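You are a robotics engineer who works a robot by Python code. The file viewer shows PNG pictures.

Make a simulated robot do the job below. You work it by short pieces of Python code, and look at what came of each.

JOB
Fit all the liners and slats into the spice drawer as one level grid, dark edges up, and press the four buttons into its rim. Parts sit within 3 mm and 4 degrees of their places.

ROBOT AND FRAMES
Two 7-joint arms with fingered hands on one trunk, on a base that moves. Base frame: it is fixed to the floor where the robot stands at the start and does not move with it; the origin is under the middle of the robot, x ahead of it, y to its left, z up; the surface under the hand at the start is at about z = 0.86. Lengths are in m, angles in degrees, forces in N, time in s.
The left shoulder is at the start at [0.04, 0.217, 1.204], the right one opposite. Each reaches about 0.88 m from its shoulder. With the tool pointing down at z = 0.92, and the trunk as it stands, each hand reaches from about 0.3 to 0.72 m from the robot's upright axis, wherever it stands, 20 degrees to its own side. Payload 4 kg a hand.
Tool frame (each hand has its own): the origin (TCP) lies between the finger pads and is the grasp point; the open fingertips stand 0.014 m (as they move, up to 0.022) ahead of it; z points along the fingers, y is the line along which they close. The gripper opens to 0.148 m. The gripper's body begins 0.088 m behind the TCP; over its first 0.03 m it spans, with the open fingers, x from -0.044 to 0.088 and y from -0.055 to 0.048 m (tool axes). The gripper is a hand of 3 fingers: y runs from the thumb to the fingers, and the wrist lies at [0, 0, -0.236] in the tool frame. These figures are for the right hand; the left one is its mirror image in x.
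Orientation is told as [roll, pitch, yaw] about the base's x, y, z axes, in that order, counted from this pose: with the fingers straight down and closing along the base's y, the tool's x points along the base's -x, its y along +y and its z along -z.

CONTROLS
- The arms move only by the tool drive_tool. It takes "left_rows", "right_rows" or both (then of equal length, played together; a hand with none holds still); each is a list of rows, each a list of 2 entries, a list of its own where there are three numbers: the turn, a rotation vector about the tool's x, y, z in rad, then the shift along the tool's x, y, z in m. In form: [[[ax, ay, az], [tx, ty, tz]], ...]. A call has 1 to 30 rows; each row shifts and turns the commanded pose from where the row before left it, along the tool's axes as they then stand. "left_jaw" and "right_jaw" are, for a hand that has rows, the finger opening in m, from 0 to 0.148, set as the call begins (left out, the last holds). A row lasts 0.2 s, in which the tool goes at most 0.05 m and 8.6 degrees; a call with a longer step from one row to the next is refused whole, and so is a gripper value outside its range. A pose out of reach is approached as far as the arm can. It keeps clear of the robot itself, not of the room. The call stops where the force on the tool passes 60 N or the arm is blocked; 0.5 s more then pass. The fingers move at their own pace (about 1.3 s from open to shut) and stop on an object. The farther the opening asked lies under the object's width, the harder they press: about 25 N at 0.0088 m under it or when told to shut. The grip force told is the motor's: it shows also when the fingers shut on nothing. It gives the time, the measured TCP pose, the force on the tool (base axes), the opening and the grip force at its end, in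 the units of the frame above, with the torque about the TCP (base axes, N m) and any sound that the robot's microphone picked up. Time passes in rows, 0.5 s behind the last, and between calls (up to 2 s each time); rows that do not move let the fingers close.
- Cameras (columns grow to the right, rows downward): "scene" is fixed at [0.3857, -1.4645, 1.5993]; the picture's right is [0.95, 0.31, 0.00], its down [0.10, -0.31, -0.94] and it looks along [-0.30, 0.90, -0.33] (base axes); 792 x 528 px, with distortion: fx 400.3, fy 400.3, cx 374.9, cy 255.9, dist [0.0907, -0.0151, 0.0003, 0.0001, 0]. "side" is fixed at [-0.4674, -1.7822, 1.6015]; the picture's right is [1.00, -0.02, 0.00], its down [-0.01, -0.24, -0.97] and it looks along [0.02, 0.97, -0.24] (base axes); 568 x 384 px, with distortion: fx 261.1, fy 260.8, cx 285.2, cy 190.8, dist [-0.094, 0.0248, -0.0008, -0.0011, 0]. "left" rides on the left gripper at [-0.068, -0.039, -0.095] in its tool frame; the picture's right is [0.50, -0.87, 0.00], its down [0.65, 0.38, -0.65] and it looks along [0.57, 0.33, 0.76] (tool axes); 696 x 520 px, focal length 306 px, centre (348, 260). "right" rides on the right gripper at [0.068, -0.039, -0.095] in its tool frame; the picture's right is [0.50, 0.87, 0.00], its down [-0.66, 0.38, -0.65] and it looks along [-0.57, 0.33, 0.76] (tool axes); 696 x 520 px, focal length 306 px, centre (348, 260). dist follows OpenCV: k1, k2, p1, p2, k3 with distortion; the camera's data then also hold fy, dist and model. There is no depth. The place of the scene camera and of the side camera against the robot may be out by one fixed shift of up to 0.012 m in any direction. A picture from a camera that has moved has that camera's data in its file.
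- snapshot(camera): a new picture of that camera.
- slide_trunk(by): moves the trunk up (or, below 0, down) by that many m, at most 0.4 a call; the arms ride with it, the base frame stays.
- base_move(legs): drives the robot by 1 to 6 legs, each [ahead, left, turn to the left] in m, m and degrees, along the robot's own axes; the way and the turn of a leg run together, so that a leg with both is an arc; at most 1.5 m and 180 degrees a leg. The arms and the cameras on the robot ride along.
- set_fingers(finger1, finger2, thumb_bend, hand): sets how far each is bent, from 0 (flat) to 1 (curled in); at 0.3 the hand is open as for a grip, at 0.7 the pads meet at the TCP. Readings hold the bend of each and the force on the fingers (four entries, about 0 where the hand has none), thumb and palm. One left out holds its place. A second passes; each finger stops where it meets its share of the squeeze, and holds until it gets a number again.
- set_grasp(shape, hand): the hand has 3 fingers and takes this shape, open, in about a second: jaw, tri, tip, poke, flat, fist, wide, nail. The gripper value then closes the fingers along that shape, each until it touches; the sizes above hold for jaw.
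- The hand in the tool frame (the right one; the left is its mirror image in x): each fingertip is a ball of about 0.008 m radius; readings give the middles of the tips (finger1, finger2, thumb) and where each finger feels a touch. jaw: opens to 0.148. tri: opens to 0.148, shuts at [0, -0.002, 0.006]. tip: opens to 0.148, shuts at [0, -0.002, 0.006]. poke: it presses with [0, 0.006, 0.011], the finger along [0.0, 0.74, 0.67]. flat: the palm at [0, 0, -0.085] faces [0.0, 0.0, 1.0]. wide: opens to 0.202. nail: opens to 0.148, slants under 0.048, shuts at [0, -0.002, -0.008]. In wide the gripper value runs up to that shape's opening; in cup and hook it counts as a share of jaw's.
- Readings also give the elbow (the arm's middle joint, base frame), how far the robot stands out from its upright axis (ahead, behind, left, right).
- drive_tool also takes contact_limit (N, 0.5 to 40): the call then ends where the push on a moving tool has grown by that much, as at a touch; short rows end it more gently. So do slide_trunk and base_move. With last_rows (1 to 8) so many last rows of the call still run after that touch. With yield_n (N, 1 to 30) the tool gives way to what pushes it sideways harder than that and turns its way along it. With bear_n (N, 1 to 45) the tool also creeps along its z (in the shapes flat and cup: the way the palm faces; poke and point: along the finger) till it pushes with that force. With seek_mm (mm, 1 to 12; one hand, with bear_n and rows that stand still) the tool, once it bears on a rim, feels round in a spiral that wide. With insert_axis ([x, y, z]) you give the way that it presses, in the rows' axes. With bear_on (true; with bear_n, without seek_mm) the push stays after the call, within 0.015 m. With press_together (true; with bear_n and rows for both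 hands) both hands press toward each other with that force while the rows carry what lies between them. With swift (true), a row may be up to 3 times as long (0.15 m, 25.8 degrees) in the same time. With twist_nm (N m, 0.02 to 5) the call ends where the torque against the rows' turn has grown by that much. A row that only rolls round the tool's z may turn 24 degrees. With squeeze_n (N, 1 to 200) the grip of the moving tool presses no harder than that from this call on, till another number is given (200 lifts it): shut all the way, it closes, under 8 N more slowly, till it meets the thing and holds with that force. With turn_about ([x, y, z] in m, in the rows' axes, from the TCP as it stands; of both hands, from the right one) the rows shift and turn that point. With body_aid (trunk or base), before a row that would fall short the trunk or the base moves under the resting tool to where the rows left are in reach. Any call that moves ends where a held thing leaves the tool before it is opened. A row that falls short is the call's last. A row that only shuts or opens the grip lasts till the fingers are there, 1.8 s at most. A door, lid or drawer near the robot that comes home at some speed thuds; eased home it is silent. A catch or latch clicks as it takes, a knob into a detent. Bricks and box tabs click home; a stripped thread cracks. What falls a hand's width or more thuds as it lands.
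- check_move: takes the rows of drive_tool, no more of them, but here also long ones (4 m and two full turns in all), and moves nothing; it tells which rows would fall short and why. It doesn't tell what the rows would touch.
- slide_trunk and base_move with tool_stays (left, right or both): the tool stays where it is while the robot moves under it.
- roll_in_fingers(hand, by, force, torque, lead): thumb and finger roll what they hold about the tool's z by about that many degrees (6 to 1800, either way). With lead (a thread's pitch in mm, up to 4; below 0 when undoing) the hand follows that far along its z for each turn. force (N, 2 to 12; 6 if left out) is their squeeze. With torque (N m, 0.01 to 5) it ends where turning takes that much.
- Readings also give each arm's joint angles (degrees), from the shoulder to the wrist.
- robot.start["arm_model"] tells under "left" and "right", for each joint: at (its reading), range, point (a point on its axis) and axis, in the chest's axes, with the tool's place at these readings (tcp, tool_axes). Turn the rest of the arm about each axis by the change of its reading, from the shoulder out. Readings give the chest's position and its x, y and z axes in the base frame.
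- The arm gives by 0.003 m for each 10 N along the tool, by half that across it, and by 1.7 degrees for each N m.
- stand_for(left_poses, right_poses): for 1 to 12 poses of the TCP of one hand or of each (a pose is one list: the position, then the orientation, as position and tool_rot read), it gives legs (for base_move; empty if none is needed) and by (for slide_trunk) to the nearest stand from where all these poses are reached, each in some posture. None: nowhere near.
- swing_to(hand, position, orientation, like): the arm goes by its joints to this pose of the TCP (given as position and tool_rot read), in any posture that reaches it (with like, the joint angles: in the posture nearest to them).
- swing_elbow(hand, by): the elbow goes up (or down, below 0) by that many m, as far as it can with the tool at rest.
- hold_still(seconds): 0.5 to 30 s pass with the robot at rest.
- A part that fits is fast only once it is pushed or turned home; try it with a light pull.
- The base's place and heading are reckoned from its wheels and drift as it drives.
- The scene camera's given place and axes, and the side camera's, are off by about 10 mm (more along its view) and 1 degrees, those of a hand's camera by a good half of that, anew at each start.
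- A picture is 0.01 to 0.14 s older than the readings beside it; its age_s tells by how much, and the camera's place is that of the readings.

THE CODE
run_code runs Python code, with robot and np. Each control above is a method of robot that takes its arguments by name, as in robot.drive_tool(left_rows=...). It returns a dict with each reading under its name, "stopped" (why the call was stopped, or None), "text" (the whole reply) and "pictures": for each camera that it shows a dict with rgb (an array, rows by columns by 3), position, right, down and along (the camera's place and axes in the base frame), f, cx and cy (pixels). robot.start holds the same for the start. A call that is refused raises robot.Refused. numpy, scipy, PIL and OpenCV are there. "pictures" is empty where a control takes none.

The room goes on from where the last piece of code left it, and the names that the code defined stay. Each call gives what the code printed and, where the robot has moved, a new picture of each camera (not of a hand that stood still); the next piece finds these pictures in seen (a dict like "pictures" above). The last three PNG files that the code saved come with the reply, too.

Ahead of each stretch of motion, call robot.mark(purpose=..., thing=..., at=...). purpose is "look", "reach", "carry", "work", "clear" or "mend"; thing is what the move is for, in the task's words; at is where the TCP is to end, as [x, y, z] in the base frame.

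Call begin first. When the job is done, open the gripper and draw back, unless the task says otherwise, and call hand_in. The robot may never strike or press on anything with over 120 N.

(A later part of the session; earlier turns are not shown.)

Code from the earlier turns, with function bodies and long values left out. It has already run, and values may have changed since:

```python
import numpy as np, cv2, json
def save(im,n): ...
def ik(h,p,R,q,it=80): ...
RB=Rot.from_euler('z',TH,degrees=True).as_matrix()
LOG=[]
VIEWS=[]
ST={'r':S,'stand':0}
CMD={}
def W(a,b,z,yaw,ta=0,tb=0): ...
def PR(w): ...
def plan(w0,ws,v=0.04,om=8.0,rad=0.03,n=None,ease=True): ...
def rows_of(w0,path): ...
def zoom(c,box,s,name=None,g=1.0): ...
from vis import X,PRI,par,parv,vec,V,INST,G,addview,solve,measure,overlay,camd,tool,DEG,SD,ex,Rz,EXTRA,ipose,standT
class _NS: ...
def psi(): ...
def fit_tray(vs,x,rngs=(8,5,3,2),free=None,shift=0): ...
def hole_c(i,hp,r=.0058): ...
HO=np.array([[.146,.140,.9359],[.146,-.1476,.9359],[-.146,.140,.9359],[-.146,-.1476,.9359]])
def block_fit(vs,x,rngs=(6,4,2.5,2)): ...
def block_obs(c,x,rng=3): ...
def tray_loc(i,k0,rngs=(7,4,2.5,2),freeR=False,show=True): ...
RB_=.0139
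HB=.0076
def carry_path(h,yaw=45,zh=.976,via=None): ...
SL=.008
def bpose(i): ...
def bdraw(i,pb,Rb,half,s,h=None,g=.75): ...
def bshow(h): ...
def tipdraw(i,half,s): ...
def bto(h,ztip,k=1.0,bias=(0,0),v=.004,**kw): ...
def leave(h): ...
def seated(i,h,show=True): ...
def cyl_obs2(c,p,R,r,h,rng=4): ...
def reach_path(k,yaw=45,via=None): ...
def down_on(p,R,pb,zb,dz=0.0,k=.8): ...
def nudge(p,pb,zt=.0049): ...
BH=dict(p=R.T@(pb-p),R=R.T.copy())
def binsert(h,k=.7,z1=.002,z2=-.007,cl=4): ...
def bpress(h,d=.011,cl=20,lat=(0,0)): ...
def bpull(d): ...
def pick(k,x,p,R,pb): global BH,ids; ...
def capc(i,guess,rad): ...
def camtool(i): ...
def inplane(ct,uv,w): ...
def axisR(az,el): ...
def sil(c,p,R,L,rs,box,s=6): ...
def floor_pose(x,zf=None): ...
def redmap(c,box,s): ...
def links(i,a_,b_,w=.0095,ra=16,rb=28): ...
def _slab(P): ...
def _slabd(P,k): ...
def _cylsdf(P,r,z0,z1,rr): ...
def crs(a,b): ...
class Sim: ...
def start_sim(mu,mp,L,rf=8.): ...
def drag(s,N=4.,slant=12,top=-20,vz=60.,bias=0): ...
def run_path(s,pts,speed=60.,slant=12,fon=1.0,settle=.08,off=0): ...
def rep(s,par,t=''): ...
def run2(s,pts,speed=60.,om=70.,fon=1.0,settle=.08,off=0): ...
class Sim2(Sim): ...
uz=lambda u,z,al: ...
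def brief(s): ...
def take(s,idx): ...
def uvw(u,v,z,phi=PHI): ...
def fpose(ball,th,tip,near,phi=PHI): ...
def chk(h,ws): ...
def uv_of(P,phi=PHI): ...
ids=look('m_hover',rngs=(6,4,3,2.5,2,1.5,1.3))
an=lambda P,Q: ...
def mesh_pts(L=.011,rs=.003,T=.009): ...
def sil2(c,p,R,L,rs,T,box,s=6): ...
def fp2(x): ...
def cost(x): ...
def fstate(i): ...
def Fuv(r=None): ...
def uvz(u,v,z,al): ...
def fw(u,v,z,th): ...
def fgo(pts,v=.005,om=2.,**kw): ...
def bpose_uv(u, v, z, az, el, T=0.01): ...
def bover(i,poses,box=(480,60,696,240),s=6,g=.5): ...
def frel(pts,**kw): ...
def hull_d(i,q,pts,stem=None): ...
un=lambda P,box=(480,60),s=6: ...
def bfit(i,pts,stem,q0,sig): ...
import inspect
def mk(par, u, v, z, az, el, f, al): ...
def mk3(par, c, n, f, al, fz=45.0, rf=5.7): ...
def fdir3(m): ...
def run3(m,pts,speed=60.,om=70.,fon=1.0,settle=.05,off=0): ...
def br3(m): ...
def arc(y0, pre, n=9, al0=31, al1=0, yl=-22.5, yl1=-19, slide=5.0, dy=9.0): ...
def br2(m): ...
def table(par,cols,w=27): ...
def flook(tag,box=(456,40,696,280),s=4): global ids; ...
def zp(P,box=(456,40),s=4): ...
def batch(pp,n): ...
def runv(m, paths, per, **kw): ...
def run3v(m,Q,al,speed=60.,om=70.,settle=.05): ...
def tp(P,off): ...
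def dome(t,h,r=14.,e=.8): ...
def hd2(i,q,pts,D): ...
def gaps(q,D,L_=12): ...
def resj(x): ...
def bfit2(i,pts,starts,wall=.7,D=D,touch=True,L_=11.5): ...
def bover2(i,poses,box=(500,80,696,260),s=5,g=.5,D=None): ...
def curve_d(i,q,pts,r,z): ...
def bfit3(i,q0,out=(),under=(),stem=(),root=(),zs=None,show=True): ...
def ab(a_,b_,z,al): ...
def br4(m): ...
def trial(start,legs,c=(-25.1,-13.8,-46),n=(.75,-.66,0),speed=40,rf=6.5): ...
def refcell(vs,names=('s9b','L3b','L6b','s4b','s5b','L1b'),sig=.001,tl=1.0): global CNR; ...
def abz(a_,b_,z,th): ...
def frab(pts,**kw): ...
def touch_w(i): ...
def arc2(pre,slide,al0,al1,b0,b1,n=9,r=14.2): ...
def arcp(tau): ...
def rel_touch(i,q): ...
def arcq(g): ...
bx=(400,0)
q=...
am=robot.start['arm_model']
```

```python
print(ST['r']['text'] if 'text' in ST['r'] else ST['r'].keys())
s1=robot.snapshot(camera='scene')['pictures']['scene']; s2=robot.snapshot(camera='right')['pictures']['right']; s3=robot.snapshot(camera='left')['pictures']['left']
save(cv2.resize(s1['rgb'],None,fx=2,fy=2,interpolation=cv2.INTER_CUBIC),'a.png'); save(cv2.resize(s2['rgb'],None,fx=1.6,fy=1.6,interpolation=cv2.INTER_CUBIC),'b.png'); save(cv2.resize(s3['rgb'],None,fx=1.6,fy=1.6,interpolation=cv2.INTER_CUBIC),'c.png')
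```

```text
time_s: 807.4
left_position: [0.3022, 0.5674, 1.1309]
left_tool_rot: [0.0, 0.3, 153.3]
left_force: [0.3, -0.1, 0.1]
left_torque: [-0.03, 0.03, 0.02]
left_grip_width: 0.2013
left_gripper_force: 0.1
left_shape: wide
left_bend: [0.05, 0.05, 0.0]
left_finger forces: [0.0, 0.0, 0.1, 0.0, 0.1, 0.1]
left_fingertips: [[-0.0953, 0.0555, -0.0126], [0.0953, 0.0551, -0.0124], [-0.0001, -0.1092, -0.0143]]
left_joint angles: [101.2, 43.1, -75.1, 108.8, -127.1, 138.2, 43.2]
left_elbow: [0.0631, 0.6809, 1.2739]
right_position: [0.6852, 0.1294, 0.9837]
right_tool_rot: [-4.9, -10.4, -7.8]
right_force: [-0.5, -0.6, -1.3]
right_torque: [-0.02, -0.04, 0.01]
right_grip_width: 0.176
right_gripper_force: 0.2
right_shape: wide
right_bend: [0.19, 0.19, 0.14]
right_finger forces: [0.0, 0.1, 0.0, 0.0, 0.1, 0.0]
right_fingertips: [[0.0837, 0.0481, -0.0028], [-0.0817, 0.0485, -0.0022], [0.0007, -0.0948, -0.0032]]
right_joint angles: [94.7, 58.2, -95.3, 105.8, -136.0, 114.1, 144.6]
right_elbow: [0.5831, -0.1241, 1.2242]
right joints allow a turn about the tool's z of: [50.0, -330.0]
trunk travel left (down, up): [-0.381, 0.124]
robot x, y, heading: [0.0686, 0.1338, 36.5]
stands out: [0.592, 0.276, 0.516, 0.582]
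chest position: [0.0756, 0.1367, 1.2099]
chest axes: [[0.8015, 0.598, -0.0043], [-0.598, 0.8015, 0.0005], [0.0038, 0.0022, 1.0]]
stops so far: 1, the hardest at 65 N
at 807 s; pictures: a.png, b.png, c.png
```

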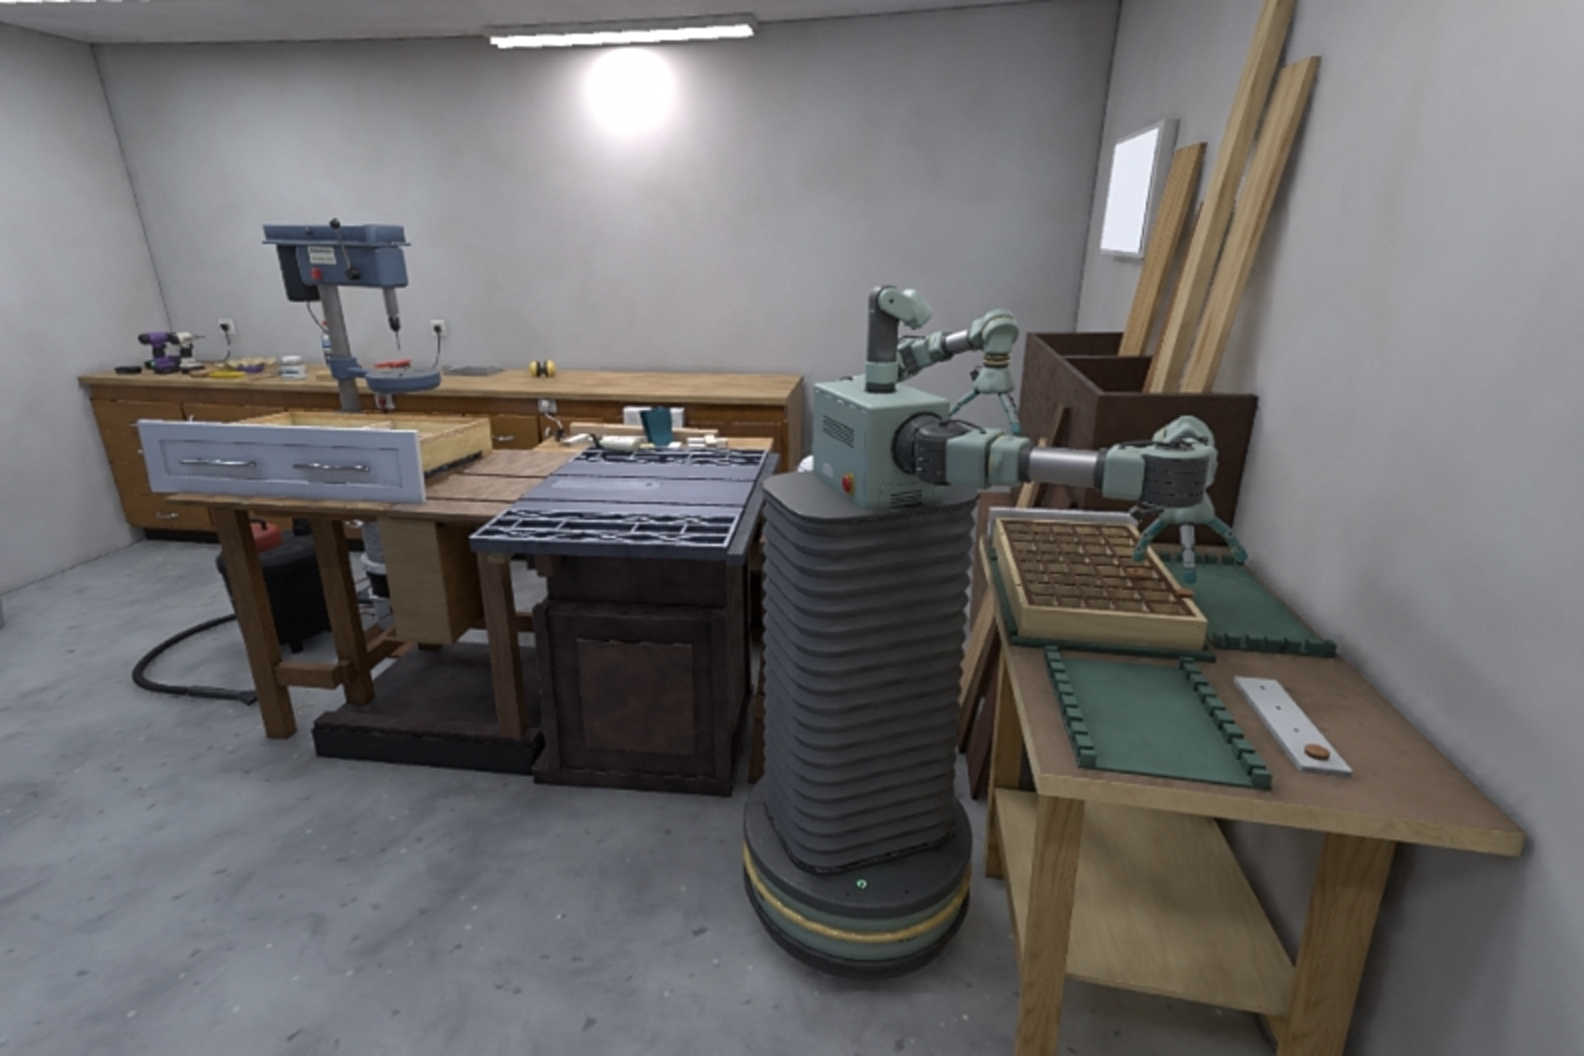

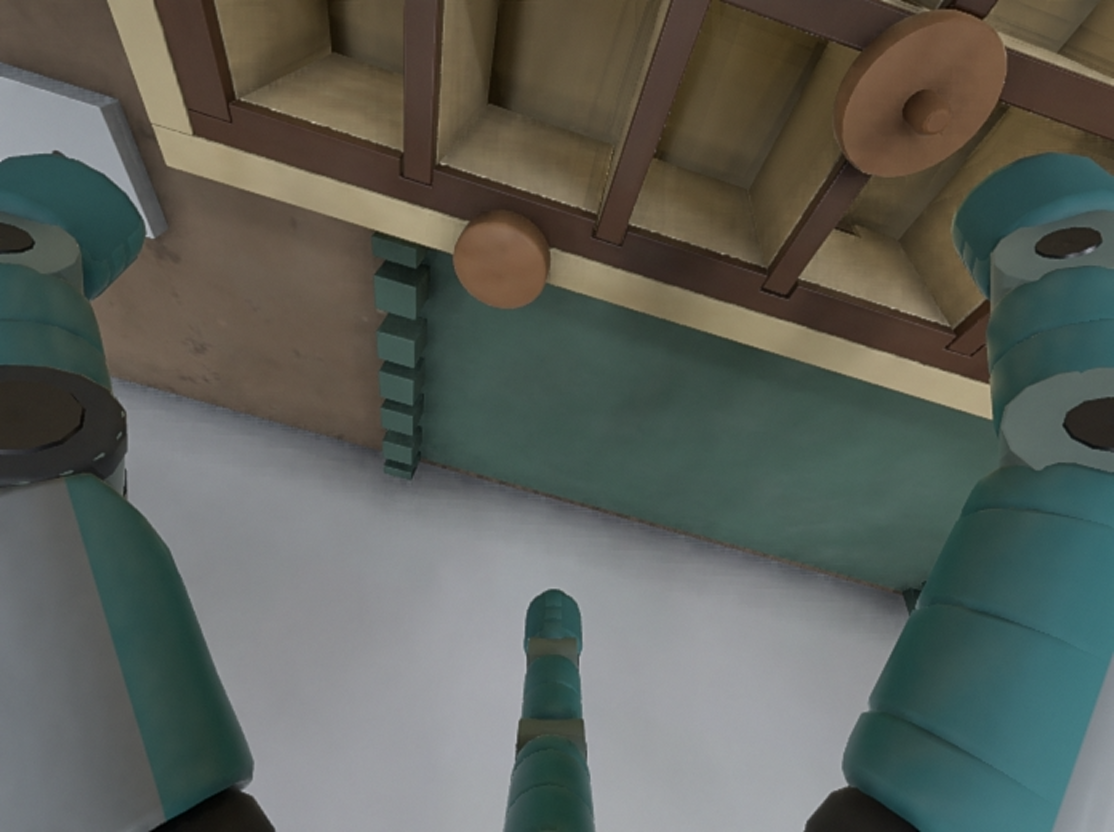

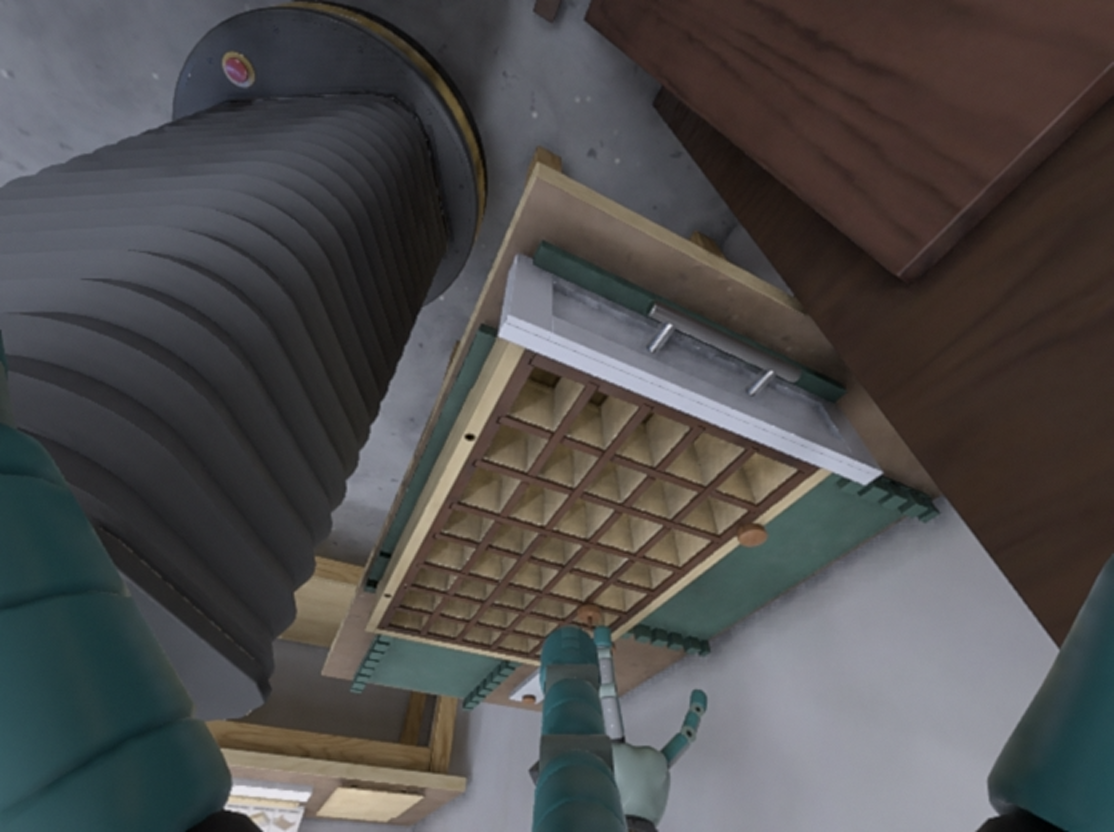

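```python
def chestT():
    r=ST['r']; A=np.array(r['chest axes']).T; u,_,vt=np.linalg.svd(A); A=u@vt; Rs,ts=standT(ST['stand']); M=Rs@RB.T
    return M@A, M@np.array(r['chest position'])+ts
def ikpath(h,ws,q=None,w0=None):
    A,t=chestT(); q=np.array(ST['r'][h+'_joint angles']) if q is None else q; out=[]
    for w in plan(CMD[h] if w0 is None else w0,ws,.02,4,.02,ease=False):
        p,R=PR(w); q,e,ps=ik(h,A.T@(p-t),A.T@R,q); out.append((q,e,ps@A.T+t))
    return out
def facing(M,az,el,yaw,sgn):
    u=sgn*np.array([np.cos(az*DEG)*np.cos(el*DEG),np.sin(az*DEG)*np.cos(el*DEG),np.sin(el*DEG)])
    v=np.cross([0,0,-1.],u); s=np.linalg.norm(v); v=v/s*np.degrees(np.arctan2(s,-u[2]))
    return np.r_[M,yaw,v[:2]],u
print(CMD)
print('psi',psi() if callable(psi) else psi)
AZ=119.4
for M in ([-.03,-.03,1.10],[0.02,0.,1.10]):
  M=np.array(M)
  for el in (0,):
    for yr in (53,74.4,-7):
        wr,u=facing(M,AZ,el,yr,1)
        o=ikpath('right',[W(.0798,-.0698,1.0,53),W(.0798,-.0698,.948,53),W(.0798,-.0698,1.02,53),wr])
        print('R',M,yr,'q',o[-1][0].round(0),'maxerr %.4f'%max(x[1] for x in o),'elbow',o[-1][2][3].round(3),'wrist',o[-1][2][5].round(3))
    for yl in (125.8,104.4,65.8):
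        wl,u=facing(M,AZ,el,yl,-1)
        o=ikpath('left',[wl])
        print('L',M,yl,'q',o[-1][0].round(0),'maxerr %.4f'%max(x[1] for x in o),'elbow',o[-1][2][3].round(3),'wrist',o[-1][2][5].round(3))
```

```text
{'right': array([  0.1539,  -0.1231,   0.9839, -15.6446,  -7.6435,  -8.7761]), 'left': array([ -0.1693,   0.3604,   1.1303, 145.9718,  -0.1789,  -0.1897])}
psi 29.38003531623288
R [-0.03 -0.03  1.1 ] 53 q [ 57.  77. -73. 113. -22.  65.  35.] maxerr 0.0001 elbow [-0.057 -0.468  1.159] wrist [ 0.086 -0.235  1.1  ]
R [-0.03 -0.03  1.1 ] 74.4 q [ 57.  77. -72. 113. -22.  65.  14.] maxerr 0.0001 elbow [-0.057 -0.468  1.159] wrist [ 0.086 -0.235  1.1  ]
R [-0.03 -0.03  1.1 ] -7 q [ 58.  77. -74. 113. -22.  65.  95.] maxerr 0.0001 elbow [-0.057 -0.468  1.161] wrist [ 0.086 -0.235  1.1  ]
L [-0.03 -0.03  1.1 ] 125.8 q [  32.    1.  -39.  117. -127.   64.   54.] maxerr 0.0000 elbow [-0.334  0.263  0.913] wrist [-0.146  0.175  1.1  ]
L [-0.03 -0.03  1.1 ] 104.4 q [  34.    4.  -42.  117. -125.   60.   35.] maxerr 0.0000 elbow [-0.332  0.28   0.92 ] wrist [-0.146  0.175  1.1  ]
L [-0.03 -0.03  1.1 ] 65.8 q [  38.    7.  -48.  117. -122.   52.    2.] maxerr 0.0000 elbow [-0.328  0.307  0.935] wrist [-0.146  0.175  1.1  ]
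R [0.02 0.   1.1 ] 53 q [ 57.  69. -66. 101. -29.  70.  41.] maxerr 0.0001 elbow [-0.029 -0.429  1.133] wrist [ 0.136 -0.205  1.1  ]
R [0.02 0.   1.1 ] 74.4 q [ 56.  69. -66. 101. -30.  70.  20.] maxerr 0.0001 elbow [-0.029 -0.429  1.132] wrist [ 0.136 -0.205  1.1  ]
R [0.02 0.   1.1 ] -7 q [ 58.  69. -68. 101. -28.  70. 100.] maxerr 0.0001 elbow [-0.028 -0.429  1.136] wrist [ 0.136 -0.205  1.1  ]
L [0.02 0.   1.1 ] 125.8 q [  37.    0.  -36.  105. -118.   65.   43.] maxerr 0.0000 elbow [-0.309  0.269  0.932] wrist [-0.096  0.205  1.1  ]
L [0.02 0.   1.1 ] 104.4 q [  38.    2.  -38.  105. -116.   61.   24.] maxerr 0.0000 elbow [-0.309  0.283  0.938] wrist [-0.096  0.205  1.1  ]
L [0.02 0.   1.1 ] 65.8 q [  41.    5.  -43.  105. -111.   55.  -12.] maxerr 0.0000 elbow [-0.308  0.306  0.949] wrist [-0.096  0.205  1.1  ]
at 807 s; pictures: none, as the robot has not moved
```

```python
def chk2(right=None,left=None,n=14):
    rows={}
    for h,ws in (('right',right),('left',left)):
        if ws is None: continue
        P=[];w0=CMD[h]
        for w,k in ws:
            P+=[w0+(w-w0)*(j+1)/k for j in range(k)]; w0=w
        rows[h+'_rows']=rows_of(CMD[h],P)
    r=robot.check_move(**rows); print(' '.join(l for l in r['text'].split('\n') if 'fingertips' not in l)[:900]); return r
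M=np.array([0.0,-.015,1.10])
wr,u=facing(M,AZ,0,64,1); wl,_=facing(M,AZ,0,114.8,-1)
def off(w,d): o=w.copy(); o[:3]+=d; return o
r=chk2(right=[(W(.0798,-.0698,1.0,53),4),(W(.0798,-.0698,.948,53),1),(W(.0798,-.0698,1.02,53),1),(wr,10),(wr,8)],
     left=[(CMD['left'],6),(off(wl,u*.15),10),(off(wl,u*.012),8)])
print(r.keys())
```

```text
every row is in reach
dict_keys(['stopped', 'text', 'every row is in reach', 'left fingertips at the last pose, as now bent (base frame)', 'right fingertips at the last pose, as now bent (base frame)', 'pictures'])
at 807 s; pictures: scene, side
```

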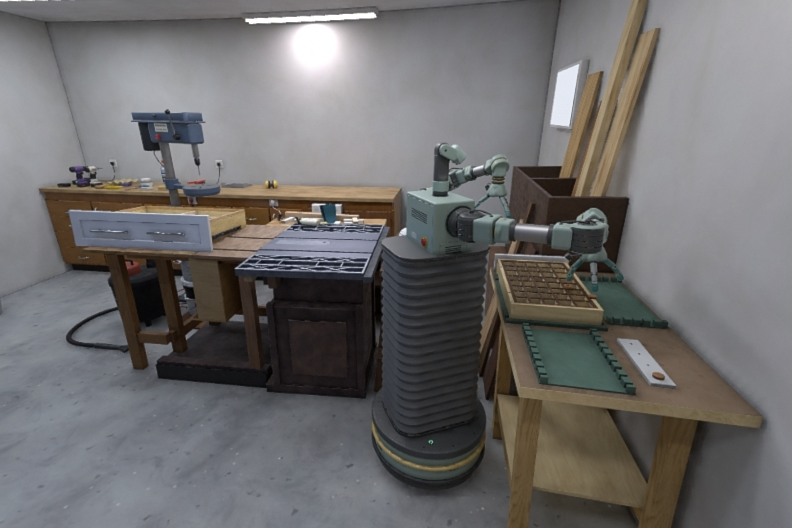

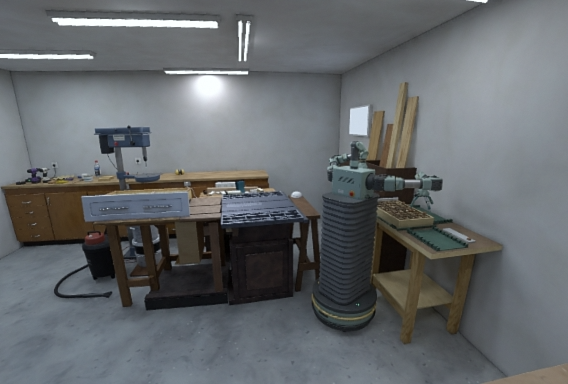

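```python
r=chk2(right=[(W(.0798,-.0698,1.02,53),3),(wr,8),(wr,16)],
     left=[(CMD['left'],3),(off(wl,u*.15),8),(off(wl,u*.03),2),(off(wl,-u*.11),14)])
r=chk2(right=[(W(.0798,-.0698,1.02,53),3),(wr,8),(wr,3),(off(wr,-u*.1),2),(W(.0,-.10,1.06,110),12)],
     left=[(CMD['left'],3),(off(wl,u*.15),8),(off(wl,u*.012),3),(off(wl,u*.012),2),(W(-.146,.14,1.02,90),10),(W(-.146,.14,.945,90),2)])
import inspect
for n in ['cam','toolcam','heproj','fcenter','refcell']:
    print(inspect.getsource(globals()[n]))
```

```text
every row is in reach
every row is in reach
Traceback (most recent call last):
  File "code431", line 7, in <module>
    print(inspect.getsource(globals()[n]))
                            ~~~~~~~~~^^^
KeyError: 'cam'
at 807 s; pictures: scene, side
```

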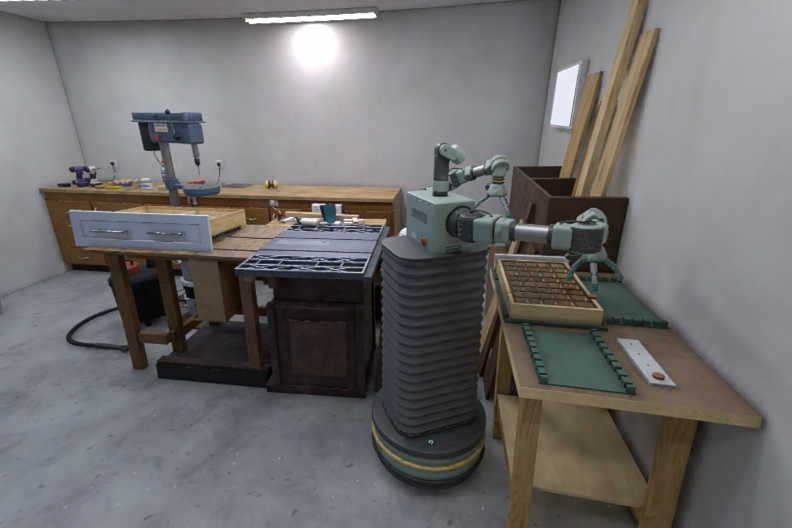

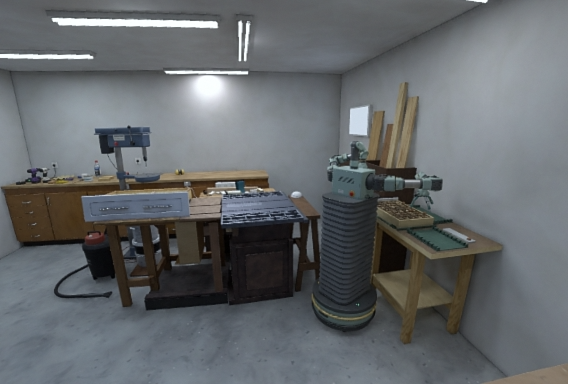

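```python
seenk=set()
for l in LOG:
    for h in ('right','left'):
        if h+'_shape' not in l: continue
        key=(h,l[h+'_shape'],round(l[h+'_grip_width']/.006),round(l[h+'_gripper_force']/8))
        if key in seenk or l[h+'_grip_width']<.02: continue
        seenk.add(key)
        if l[h+'_grip_width']<.07 or l[h+'_shape']=='wide' and len(seenk)<0: print(l['time_s'],h,l[h+'_shape'],l[h+'_grip_width'],l[h+'_gripper_force'],(np.array(l[h+'_fingertips'])*1e3).round(1).tolist(),l[h+'_finger forces'],l[h+'_bend'])
print(sorted(set((k[0],k[1],k[2]*6) for k in seenk)))
print(BH)
```

```text
10.3 right jaw 0.0289 0.0 [[10.7, 6.2, 1.5], [-11.2, 7.2, 2.1], [0.4, -17.7, 3.1]] [0.0, 0.1, 0.0, 0.0, 0.1, 0.0] [0.7, 0.7, 0.62]
20.6 right jaw 0.0222 1.0 [[12.5, 8.2, 3.5], [-12.1, 7.6, 3.2], [0.1, -18.4, 5.2]] [0.3, 0.5, 0.0, 0.1, 0.6, 0.0] [0.67, 0.68, 0.63]
36.0 right jaw 0.0343 0.1 [[20.9, 11.5, 5.3], [-20.5, 12.6, 5.7], [-0.1, -24.6, 5.6]] [0.0, 0.0, 0.0, 0.0, 0.0, 0.1] [0.61, 0.61, 0.61]
51.9 right wide 0.0297 0.0 [[20.1, 10.9, 6.7], [-20.1, 12.1, 6.0], [-0.3, -22.9, 5.8]] [0.0, 0.0, 0.0, 0.1, 0.0, 0.0] [0.62, 0.62, 0.62]
57.2 right wide 0.0266 0.0 [[17.7, 9.7, 5.7], [-18.6, 10.7, 6.5], [0.6, -21.1, 6.0]] [0.1, 0.0, 0.0, 0.0, 0.0, 0.0] [0.63, 0.63, 0.63]
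93.9 right fingers 0.0281 0.0 [[28.1, 16.4, 6.4], [-27.8, 16.5, 5.6], [0.1, -17.0, 6.4]] [0.1, 0.0, 0.1, 0.0, 0.0, 0.0] [0.57, 0.57, 0.65]
97.1 right fingers 0.0214 19.7 [[28.9, 18.9, 6.2], [-27.7, 20.2, 5.9], [-0.1, -3.3, -0.3]] [7.8, 7.5, 0.0, 0.0, 23.4, 0.0] [0.56, 0.56, 0.68]
97.9 right wide 0.0334 0.1 [[28.9, 18.9, 6.2], [-29.6, 19.4, 6.5], [1.1, -7.2, 2.0]] [0.0, 0.0, 0.0, 0.1, 2.9, 0.0] [0.55, 0.56, 0.67]
100.6 right wide 0.022 24.5 [[6.8, 6.9, 4.2], [-17.2, 9.9, 3.3], [0.4, -17.3, 4.6]] [4.8, 0.0, 0.1, 0.0, 7.0, 0.1] [0.7, 0.65, 0.64]
459.3 right fingers 0.0388 0.0 [[41.6, 25.2, 5.2], [-41.3, 24.3, 5.2], [0.1, -7.7, 6.3]] [0.0, 0.1, 0.0, 0.0, 0.0, 0.0] [0.48, 0.48, 0.7]
468.4 right fingers 0.0243 0.3 [[20.5, 11.5, 6.0], [-22.0, 13.0, 6.0], [0.4, -20.3, 11.0]] [0.1, 0.0, 0.1, 0.0, 0.1, 0.1] [0.61, 0.61, 0.68]
692.3 right wide 0.0411 0.1 [[25.6, 13.9, 5.7], [-24.7, 15.0, 5.7], [-0.4, -28.7, 5.9]] [0.1, 0.1, 0.0, 0.1, 0.0, 0.0] [0.59, 0.58, 0.59]
695.4 right wide 0.0233 10.9 [[15.3, 9.0, 4.4], [-15.8, 10.3, 4.8], [-0.1, -18.6, 5.8]] [9.9, 11.0, 0.0, 0.0, 10.5, 0.0] [0.65, 0.64, 0.63]
706.2 right wide 0.0236 15.8 [[15.3, 9.0, 4.4], [-16.4, 8.8, 6.6], [-0.1, -18.6, 5.8]] [12.2, 14.4, 0.0, 0.0, 15.1, 0.0] [0.65, 0.64, 0.63]
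[('left', 'jaw', 150), ('left', 'wide', 204), ('right', 'fingers', 24), ('right', 'fingers', 30), ('right', 'fingers', 36), ('right', 'jaw', 24), ('right', 'jaw', 30), ('right', 'jaw', 36), ('right', 'jaw', 150), ('right', 'wide', 24), ('right', 'wide', 30), ('right', 'wide', 36), ('right', 'wide', 42), ('right', 'wide', 174), ('right', 'wide', 180), ('right', 'wide', 198), ('right', 'wide', 204)]
{'p': array([-0.0007,  0.0009,  0.0058]), 'R': array([[-0.7048, -0.7094,  0.0018],
       [-0.7094,  0.7048,  0.0023],
       [-0.0029,  0.0004, -1.    ]])}
at 807 s; pictures: none, as the robot has not moved
```

```python
L=[(c['idx'],c['hand'],c['tag']) for c in VIEWS if c['tag'].startswith('b') and ('grip' in c['tag'] or 'hov' in c['tag'] or 'down' in c['tag'])]
print(L[-30:])
print([(c['idx'],c['tag']) for c in VIEWS if c['hand']=='right' and c['idx']>L[-30:][0][0]][:60])
g=[c for c in VIEWS if c['hand']=='right' and c['tag'] in('b0_grip','b1_grip','b2_grip')]
save(np.hstack([zoom(c,(258,110,438,290),4,g=.7) for c in g[-3:]]),'a.png')
```

```text
[(456, 'right', 'b0_hover'), (457, 'left', 'b0_hover'), (458, 'right', 'b0_down'), (459, 'left', 'b0_down'), (460, 'right', 'b0_grip'), (461, 'left', 'b0_grip'), (476, 'right', 'b1_hover'), (477, 'left', 'b1_hover'), (478, 'right', 'b1_down'), (479, 'left', 'b1_down'), (480, 'right', 'b1_down2'), (481, 'left', 'b1_down2'), (482, 'right', 'b1_grip'), (483, 'left', 'b1_grip'), (492, 'right', 'b2_hover'), (493, 'left', 'b2_hover'), (494, 'right', 'b2_down'), (495, 'left', 'b2_down'), (496, 'right', 'b2_down2'), (497, 'left', 'b2_down2'), (498, 'right', 'b2_grip'), (499, 'left', 'b2_grip')]
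[(458, 'b0_down'), (460, 'b0_grip'), (462, 'b0_lift'), (464, 'b0_over'), (466, 'b0_near'), (468, 'b0_in'), (470, 'b0_press'), (472, 'b0_pull'), (474, 'left_0'), (476, 'b1_hover'), (478, 'b1_down'), (480, 'b1_down2'), (482, 'b1_grip'), (484, 'b1_over'), (486, 'b1_near'), (488, 'b1_in'), (490, 'left_1'), (492, 'b2_hover'), (494, 'b2_down'), (496, 'b2_down2'), (498, 'b2_grip'), (500, 'b2_over'), (502, 'lost1'), (504, 'm_hover'), (506, 'm_in1'), (508, 'm_floor'), (510, 'm_floor2'), (512, 'm_push'), (514, 'm_push2'), (516, 'm_up1'), (518, 'm_up2'), (520, 'now'), (522, 'laid'), (524, 'behind'), (526, 'touch'), (528, 'rub1'), (530, 'rub2'), (532, 'rub3'), (534, 'rear'), (536, 'nudged'), (538, 'behind2'), (540, 'flat'), (542, 'up1'), (544, 'rehold'), (546, 'up2'), (548, 'up3'), (550, 'tip40'), (552, 'tip90'), (554, 'cross'), (556, 'level'), (558, 'cross2'), (560, 'free')]
at 807 s; pictures: none, as the robot has not moved
```

View a.png

```text
The path a.png is not an absolute path, it should start with `/`. Maybe you meant /a.png?
```

```python
import os; print(os.getcwd())
save(np.hstack([zoom(VIEWS[i],(248,100,448,300),4,g=.7) for i in (460,498)]),'a.png')
save(np.hstack([zoom(VIEWS[i],(198,80,498,380),2.5,g=.7) for i in (462,484)]),'b.png')
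```

```text
/workdir/runs/start0
at 807 s; pictures: a.png, b.png
```

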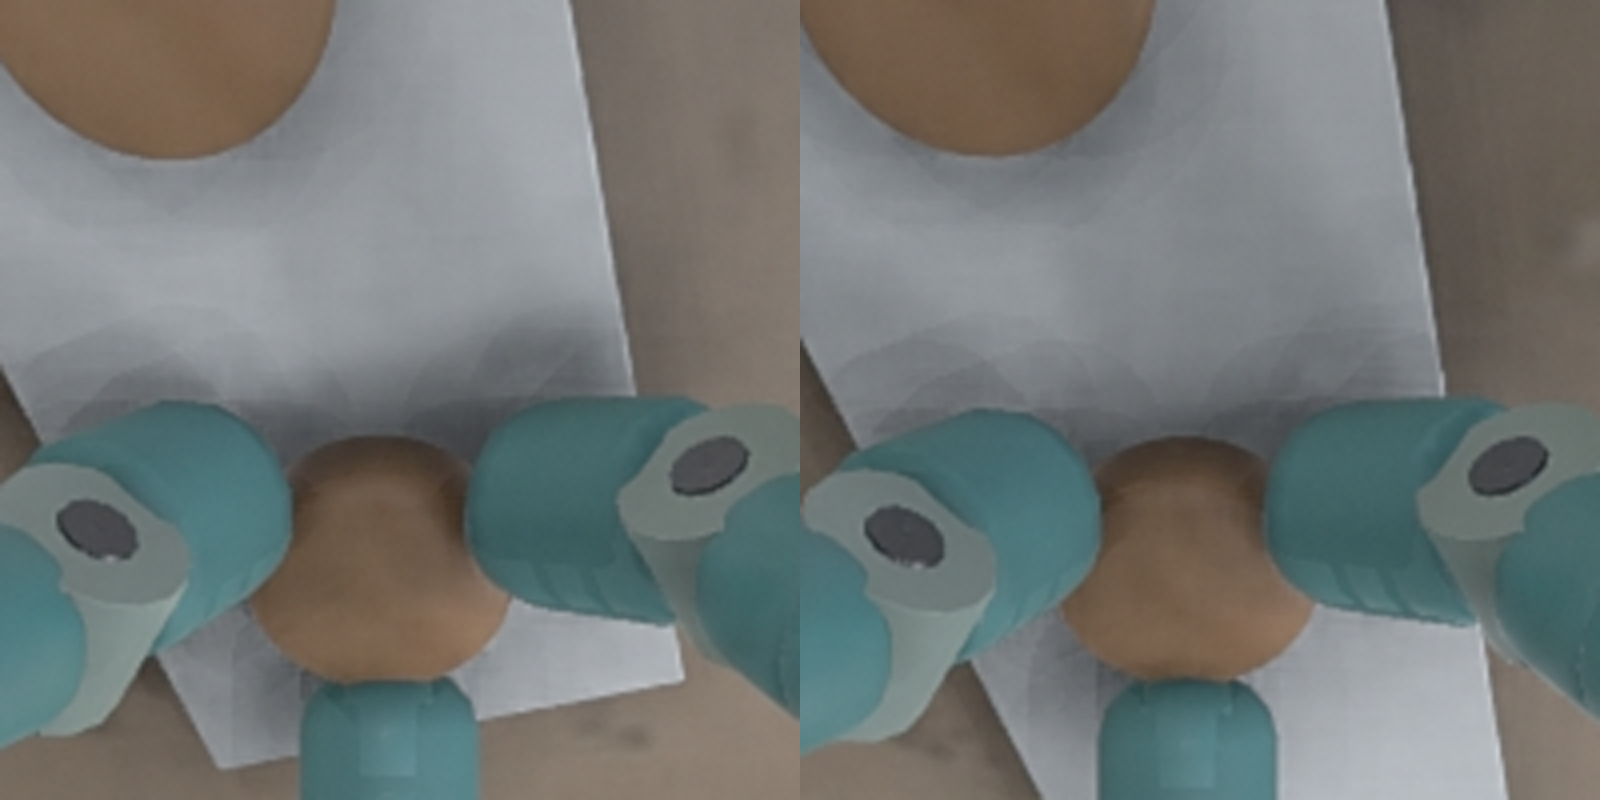

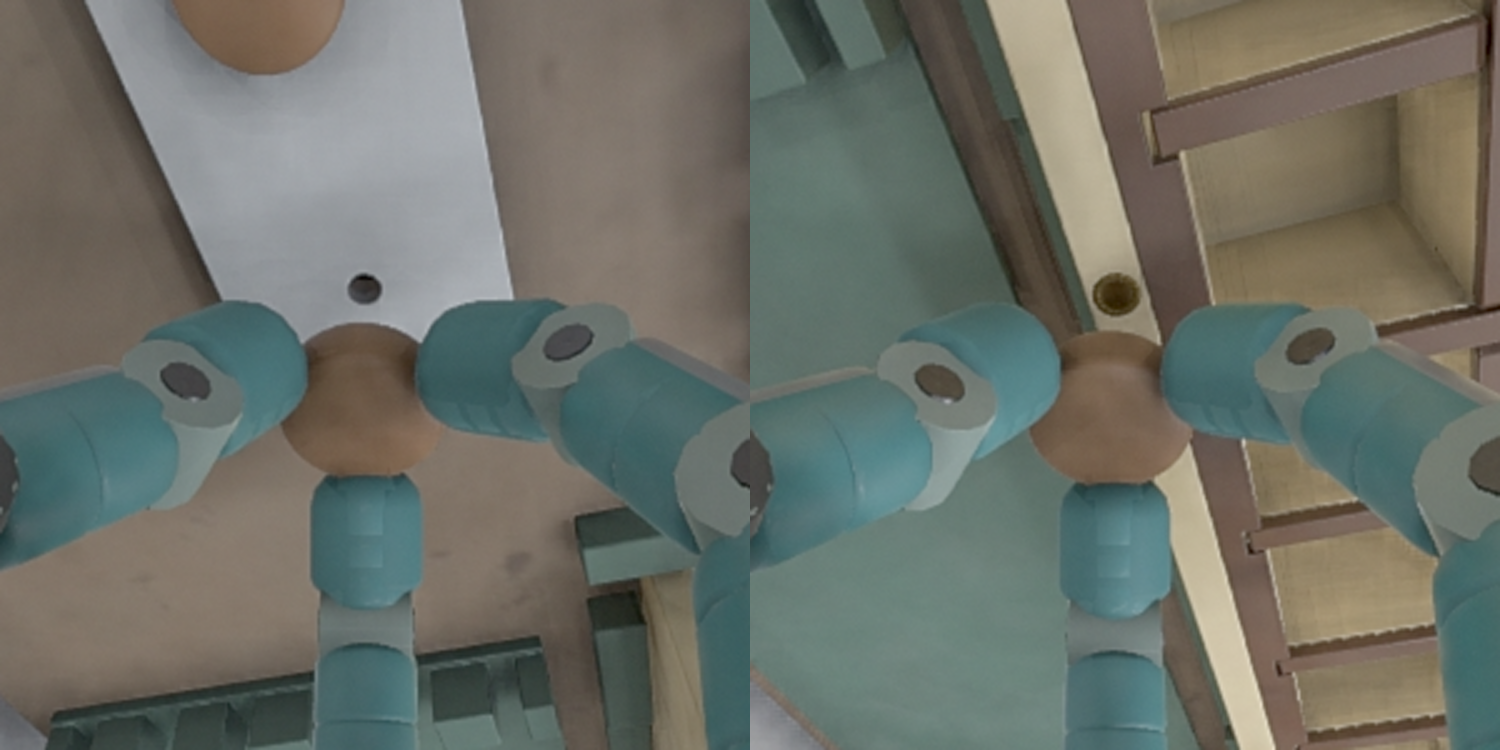

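```python
print({k:round(v*1e3,2) for k,v in X.items() if '.' not in k})
last=None
for l in LOG:
    if 'right_shape' not in l: continue
    key=(round(l['right_grip_width']/.001),round(l['right_gripper_force']/3))
    if l['right_gripper_force']>2 and key!=last and l['right_grip_width']<.03:
        t=np.array(l['right_fingertips'])*1e3
        print(l['time_s'],l['right_shape'],l['right_grip_width'],l['right_gripper_force'],t.round(1).tolist(),'dy %.1f'%(t[:2,1].mean()-t[2,1]),l['right_finger forces'])
    last=key
```

```text
6], [0.0, -9.0, 1.2]] dy 22.1 [38.2, 37.4, 0.1, 0.1, 13.4, 0.1]
145.9 wide 0.0 24.7 [[5.7, 3.9, 5.3], [-3.7, 4.4, 6.3], [-0.1, -4.3, 6.4]] dy 8.4 [0.0, 0.0, 0.0, 0.1, 0.0, 0.0]
159.1 wide 0.0 5.2 [[6.9, 3.6, 6.3], [-4.7, 3.0, 4.8], [0.0, -6.0, 5.6]] dy 9.3 [0.1, 0.0, 0.1, 0.1, 61.5, 0.0]
162.4 wide 0.0 14.5 [[5.5, 3.2, 5.6], [-5.0, 4.8, 5.7], [0.2, -5.0, 6.0]] dy 9.0 [0.1, 0.0, 0.0, 0.0, 0.0, 0.0]
164.6 wide 0.0 5.7 [[6.6, 3.0, 6.2], [-4.9, 3.3, 6.5], [-0.3, -6.9, 6.9]] dy 10.0 [0.0, 0.0, 0.0, 0.0, 0.0, 0.1]
172.3 wide 0.0105 24.9 [[4.9, 8.8, 5.7], [-5.5, 8.1, 5.5], [0.2, -14.5, 3.9]] dy 22.9 [9.3, 14.5, 0.1, 0.0, 23.0, 0.0]
174.2 wide 0.0121 25.2 [[4.1, 10.5, 6.2], [-4.5, 11.8, 6.1], [-0.5, -14.0, 2.6]] dy 25.1 [27.1, 35.8, 0.0, 0.0, 24.4, 0.0]
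176.1 wide 0.013 24.7 [[4.1, 14.5, 5.5], [-5.3, 13.8, 6.4], [-0.5, -13.5, 2.5]] dy 27.6 [33.1, 41.8, 0.0, 0.0, 29.5, 0.0]
197.6 wide 0.0117 25.1 [[5.2, 8.3, 4.3], [-4.9, 8.2, 5.2], [0.1, -13.9, 4.2]] dy 22.1 [0.1, 0.0, 0.0, 0.0, 25.7, 0.0]
214.4 wide 0.0077 25.3 [[6.9, 5.2, 3.5], [-3.6, 5.2, 5.1], [-0.2, -13.6, 5.6]] dy 18.8 [0.0, 0.1, 0.0, 0.0, 24.6, 0.1]
226.6 wide 0.0 24.9 [[5.3, 4.1, 6.4], [-4.9, 3.9, 6.0], [-1.2, -4.8, 5.7]] dy 8.8 [0.0, 0.0, 0.0, 0.1, 0.1, 0.0]
253.1 wide 0.0098 24.9 [[4.6, 3.8, 4.4], [-5.8, 4.5, 4.1], [0.0, -14.0, 4.7]] dy 18.1 [0.1, 0.0, 0.0, 0.1, 21.5, 0.1]
255.1 wide 0.0091 24.8 [[4.6, 3.8, 4.4], [-5.8, 4.5, 4.1], [0.0, -14.0, 4.7]] dy 18.1 [0.0, 0.0, 0.1, 0.0, 22.8, 0.0]
337.1 wide 0.0124 25.5 [[6.8, 4.8, 4.4], [-5.5, 4.8, 5.7], [0.2, -17.1, 5.4]] dy 21.9 [0.0, 13.8, 0.1, 0.1, 12.8, 0.0]
339.3 wide 0.0126 24.9 [[6.6, 6.4, 3.8], [-4.0, 6.1, 4.3], [-0.4, -16.3, 4.9]] dy 22.5 [0.0, 0.0, 0.0, 0.0, 24.5, 0.0]
367.8 wide 0.0149 25.0 [[7.2, 6.0, 1.9], [-3.2, 5.7, 3.5], [-0.1, -16.3, 5.2]] dy 22.1 [0.1, 22.1, 0.0, 0.0, 21.8, 0.0]
369.5 wide 0.0143 24.7 [[7.2, 6.0, 1.9], [-3.2, 5.7, 3.5], [-0.1, -16.3, 5.2]] dy 22.1 [0.0, 0.0, 0.0, 0.0, 24.1, 0.1]
377.8 wide 0.0139 25.6 [[7.2, 6.0, 1.9], [-3.2, 5.7, 3.5], [-0.1, -16.3, 5.2]] dy 22.1 [0.1, 0.1, 0.0, 0.0, 23.6, 0.0]
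379.1 wide 0.0139 24.9 [[7.2, 6.0, 1.9], [-3.2, 5.7, 3.5], [-0.1, -16.3, 5.2]] dy 22.1 [0.0, 0.0, 0.0, 0.0, 23.3, 0.0]
390.6 wide 0.0139 25.3 [[7.2, 5.3, 3.5], [-3.4, 5.3, 4.0], [-0.5, -17.3, 5.3]] dy 22.6 [0.0, 0.0, 0.1, 0.1, 19.8, 0.1]
415.9 wide 0.0105 24.8 [[6.2, 5.7, 2.7], [-3.7, 4.8, 3.7], [0.0, -13.2, 5.2]] dy 18.4 [0.0, 24.2, 0.0, 0.0, 23.4, 0.1]
422.7 wide 0.0106 24.9 [[0.0, 5.0, -0.1], [-9.5, 1.8, 5.0], [-0.2, -13.9, 4.0]] dy 17.3 [0.0, 31.7, 0.1, 0.1, 26.9, 0.1]
431.6 wide 0.0105 25.0 [[0.0, 6.8, -0.3], [-8.2, 3.3, 5.5], [0.6, -11.6, 4.2]] dy 16.6 [0.0, 35.9, 0.1, 0.0, 23.9, 0.0]
446.0 fingers 0.0196 21.5 [[29.8, 20.0, 6.8], [-30.7, 21.1, 7.0], [-0.4, 3.1, 0.3]] dy 17.4 [10.4, 10.0, 0.0, 0.0, 22.9, 0.0]
448.2 fingers 0.0195 23.2 [[29.1, 18.8, 5.4], [-29.1, 19.9, 7.6], [-0.4, 3.1, 0.3]] dy 16.2 [11.8, 11.5, 0.0, 0.1, 23.6, 0.0]
457.9 fingers 0.0196 19.4 [[29.1, 18.8, 5.4], [-28.7, 19.1, 7.4], [0.3, 1.8, -0.4]] dy 17.1 [10.1, 9.7, 0.0, 0.1, 20.1, 0.0]
466.4 fingers 0.0197 15.5 [[29.0, 20.8, 9.0], [-29.2, 21.3, 8.9], [-0.2, 4.5, 0.0]] dy 16.6 [6.0, 6.3, 0.0, 0.0, 19.0, 0.0]
469.6 fingers 0.0126 22.4 [[21.1, 16.7, 5.9], [-20.9, 16.4, 6.9], [-0.2, 0.0, 0.4]] dy 16.6 [10.8, 11.6, 0.0, 0.0, 23.7, 0.0]
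472.1 fingers 0.0131 25.0 [[20.5, 18.6, 7.0], [-20.9, 18.1, 6.5], [0.1, 0.9, -1.1]] dy 17.5 [12.1, 12.9, 0.0, 0.0, 24.9, 0.0]
481.0 fingers 0.0132 26.5 [[21.3, 19.6, 6.8], [-19.3, 17.8, 6.9], [0.5, 1.8, -2.2]] dy 16.9 [12.5, 13.1, 0.0, 0.0, 26.0, 0.0]
488.8 fingers 0.0129 23.1 [[21.6, 18.6, 6.8], [-20.8, 17.9, 5.6], [0.6, 0.4, 2.1]] dy 17.9 [11.0, 11.3, 0.0, 0.0, 23.5, 0.0]
490.8 fingers 0.0122 25.5 [[21.6, 18.6, 6.8], [-20.8, 17.9, 5.6], [-0.2, 1.1, 0.6]] dy 17.1 [12.6, 12.9, 0.1, 0.0, 25.5, 0.1]
495.8 fingers 0.0123 22.0 [[21.6, 18.6, 6.8], [-20.8, 17.9, 5.6], [-0.2, 1.1, 0.6]] dy 17.1 [11.1, 11.2, 0.1, 0.0, 22.3, 0.1]
497.2 fingers 0.0119 27.3 [[21.6, 18.6, 6.8], [-20.8, 17.9, 5.6], [-0.7, 2.0, 1.0]] dy 16.2 [13.6, 13.9, 0.0, 0.0, 27.6, 0.0]
498.4 fingers 0.0126 22.5 [[21.6, 18.6, 6.8], [-20.8, 17.9, 5.6], [-0.4, 0.8, 0.9]] dy 17.4 [11.1, 11.3, 0.0, 0.1, 22.5, 0.1]
499.3 fingers 0.0147 11.9 [[22.4, 9.6, 4.9], [-20.7, 9.0, 4.9], [-1.0, -9.6, 7.3]] dy 18.9 [6.4, 6.0, 0.1, 0.0, 11.9, 0.1]
501.5 fingers 0.0145 11.4 [[22.4, 9.6, 4.9], [-21.6, 7.7, 5.2], [-1.0, -9.6, 7.3]] dy 18.2 [5.6, 6.1, 0.0, 0.0, 11.7, 0.0]
521.7 fingers 0.0132 19.3 [[22.5, 15.7, 6.1], [-22.0, 15.0, 6.2], [0.4, -2.9, 4.4]] dy 18.2 [9.6, 9.3, 0.0, 0.1, 19.6, 0.0]
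525.0 fingers 0.0138 14.1 [[22.2, 10.8, 6.3], [-23.0, 10.9, 6.4], [0.3, -7.6, 4.4]] dy 18.5 [6.8, 6.8, 0.1, 0.0, 13.4, 0.0]
530.3 fingers 0.0138 13.1 [[22.2, 10.8, 6.3], [-23.0, 10.9, 6.4], [0.3, -7.6, 4.4]] dy 18.5 [6.6, 6.8, 0.0, 0.0, 13.3, 0.0]
534.4 fingers 0.0129 13.9 [[21.5, 10.7, 5.7], [-23.0, 10.9, 6.4], [0.3, -7.6, 4.4]] dy 18.4 [7.6, 6.7, 0.0, 0.2, 13.9, 0.1]
537.6 fingers 0.0133 13.2 [[21.5, 10.7, 5.7], [-23.0, 10.9, 6.4], [0.3, -7.6, 4.4]] dy 18.4 [7.0, 6.6, 0.0, 0.1, 13.5, 0.1]
546.7 fingers 0.0145 16.4 [[22.7, 14.7, 6.4], [-22.8, 15.6, 5.8], [0.0, -3.7, 3.8]] dy 18.8 [7.6, 7.7, 0.0, 0.0, 17.3, 0.0]
549.1 fingers 0.0146 16.3 [[23.4, 15.2, 5.6], [-22.8, 15.6, 5.8], [0.0, -3.7, 3.8]] dy 19.1 [8.0, 8.1, 0.1, 0.1, 15.9, 0.1]
555.3 fingers 0.0148 16.5 [[24.7, 15.0, 6.1], [-22.8, 15.6, 5.8], [-0.2, -3.9, 5.4]] dy 19.2 [8.0, 7.9, 0.1, 0.1, 15.9, 0.0]
556.6 fingers 0.0148 15.7 [[24.7, 15.0, 6.1], [-22.8, 15.6, 5.8], [-0.2, -3.9, 5.4]] dy 19.2 [7.9, 7.8, 0.0, 0.0, 15.8, 0.0]
561.6 fingers 0.0143 15.9 [[23.4, 14.0, 4.7], [-22.8, 15.6, 5.8], [-0.2, -3.9, 5.4]] dy 18.7 [7.6, 8.0, 0.1, 0.1, 16.6, 0.1]
570.6 fingers 0.0134 20.5 [[22.0, 15.9, 6.3], [-21.7, 14.6, 5.8], [0.3, -1.5, 3.8]] dy 16.8 [9.3, 9.4, 0.0, 0.0, 22.1, 0.0]
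573.0 fingers 0.013 17.7 [[21.8, 12.4, 6.6], [-21.8, 12.5, 5.8], [-0.5, -6.3, 4.3]] dy 18.8 [8.8, 8.5, 0.0, 0.0, 17.3, 0.0]
598.7 fingers 0.0132 17.2 [[21.5, 14.8, 6.2], [-21.8, 16.2, 6.6], [-0.1, -3.3, 2.5]] dy 18.8 [8.8, 9.0, 0.1, 0.0, 17.4, 0.1]
624.5 fingers 0.0136 16.0 [[21.6, 13.9, 6.7], [-22.6, 13.7, 6.6], [0.4, -5.0, 5.1]] dy 18.8 [7.5, 8.0, 0.0, 0.0, 17.0, 0.0]
634.2 fingers 0.0137 16.5 [[21.9, 12.9, 5.5], [-21.7, 13.1, 5.1], [0.4, -5.0, 5.1]] dy 18.0 [8.1, 8.1, 0.1, 0.0, 16.1, 0.1]
636.0 fingers 0.0137 15.9 [[21.9, 12.9, 5.5], [-21.7, 13.1, 5.1], [0.4, -5.0, 5.1]] dy 18.0 [8.0, 8.1, 0.0, 0.0, 16.1, 0.1]
639.6 fingers 0.0136 16.6 [[21.9, 13.7, 4.7], [-21.7, 13.1, 5.1], [0.4, -5.0, 5.1]] dy 18.4 [8.8, 8.3, 0.0, 0.0, 15.1, 0.0]
648.6 fingers 0.0129 19.3 [[22.1, 14.3, 5.5], [-22.4, 16.0, 5.6], [0.1, -2.5, 3.6]] dy 17.6 [9.6, 9.7, 0.1, 0.0, 20.4, 0.0]
672.4 fingers 0.0134 18.2 [[21.8, 14.0, 5.5], [-22.5, 14.4, 5.4], [0.4, -3.8, 5.0]] dy 18.0 [8.2, 8.7, 0.0, 0.1, 19.4, 0.0]
678.7 fingers 0.0135 17.6 [[21.8, 14.0, 5.5], [-22.0, 13.6, 7.4], [0.4, -3.8, 5.0]] dy 17.6 [8.5, 8.9, 0.0, 0.0, 17.5, 0.1]
685.4 fingers 0.0134 17.5 [[21.8, 14.0, 5.5], [-22.3, 12.7, 6.4], [0.6, -4.8, 5.8]] dy 18.1 [8.7, 8.9, 0.1, 0.1, 17.9, 0.1]
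695.4 wide 0.0233 10.9 [[15.3, 9.0, 4.4], [-15.8, 10.3, 4.8], [-0.1, -18.6, 5.8]] dy 28.2 [9.9, 11.0, 0.0, 0.0, 10.5, 0.0]
706.2 wide 0.0236 15.8 [[15.3, 9.0, 4.4], [-16.4, 8.8, 6.6], [-0.1, -18.6, 5.8]] dy 27.5 [12.2, 14.4, 0.0, 0.0, 15.1, 0.0]
720.7 wide 0.0238 11.1 [[14.1, 9.1, 4.8], [-18.1, 9.7, 5.3], [0.1, -18.5, 5.1]] dy 27.9 [12.2, 11.2, 0.0, 0.0, 11.7, 0.0]
722.3 wide 0.0234 10.7 [[15.7, 9.3, 6.2], [-18.1, 9.7, 5.3], [0.2, -18.5, 5.8]] dy 28.0 [10.1, 10.6, 0.0, 0.0, 10.5, 0.0]
725.1 wide 0.0238 11.5 [[15.7, 9.3, 6.2], [-18.1, 9.7, 5.3], [0.2, -18.5, 5.8]] dy 28.0 [9.1, 10.6, 0.0, 0.0, 11.0, 0.1]
731.3 wide 0.0249 15.9 [[14.4, 8.1, 4.4], [-18.1, 9.7, 5.3], [-0.2, -18.2, 5.2]] dy 27.1 [20.1, 18.3, 0.0, 0.0, 19.5, 0.0]
733.0 wide 0.0239 15.7 [[14.8, 9.3, 5.6], [-18.4, 11.2, 4.7], [0.3, -18.0, 4.8]] dy 28.2 [13.4, 14.6, 0.0, 0.1, 12.4, 0.0]
742.2 wide 0.0248 16.1 [[15.8, 9.3, 4.6], [-17.0, 10.1, 4.5], [0.3, -17.8, 4.7]] dy 27.5 [13.4, 13.5, 0.0, 0.1, 13.2, 0.0]
at 807 s; pictures: none, as the robot has not moved
```

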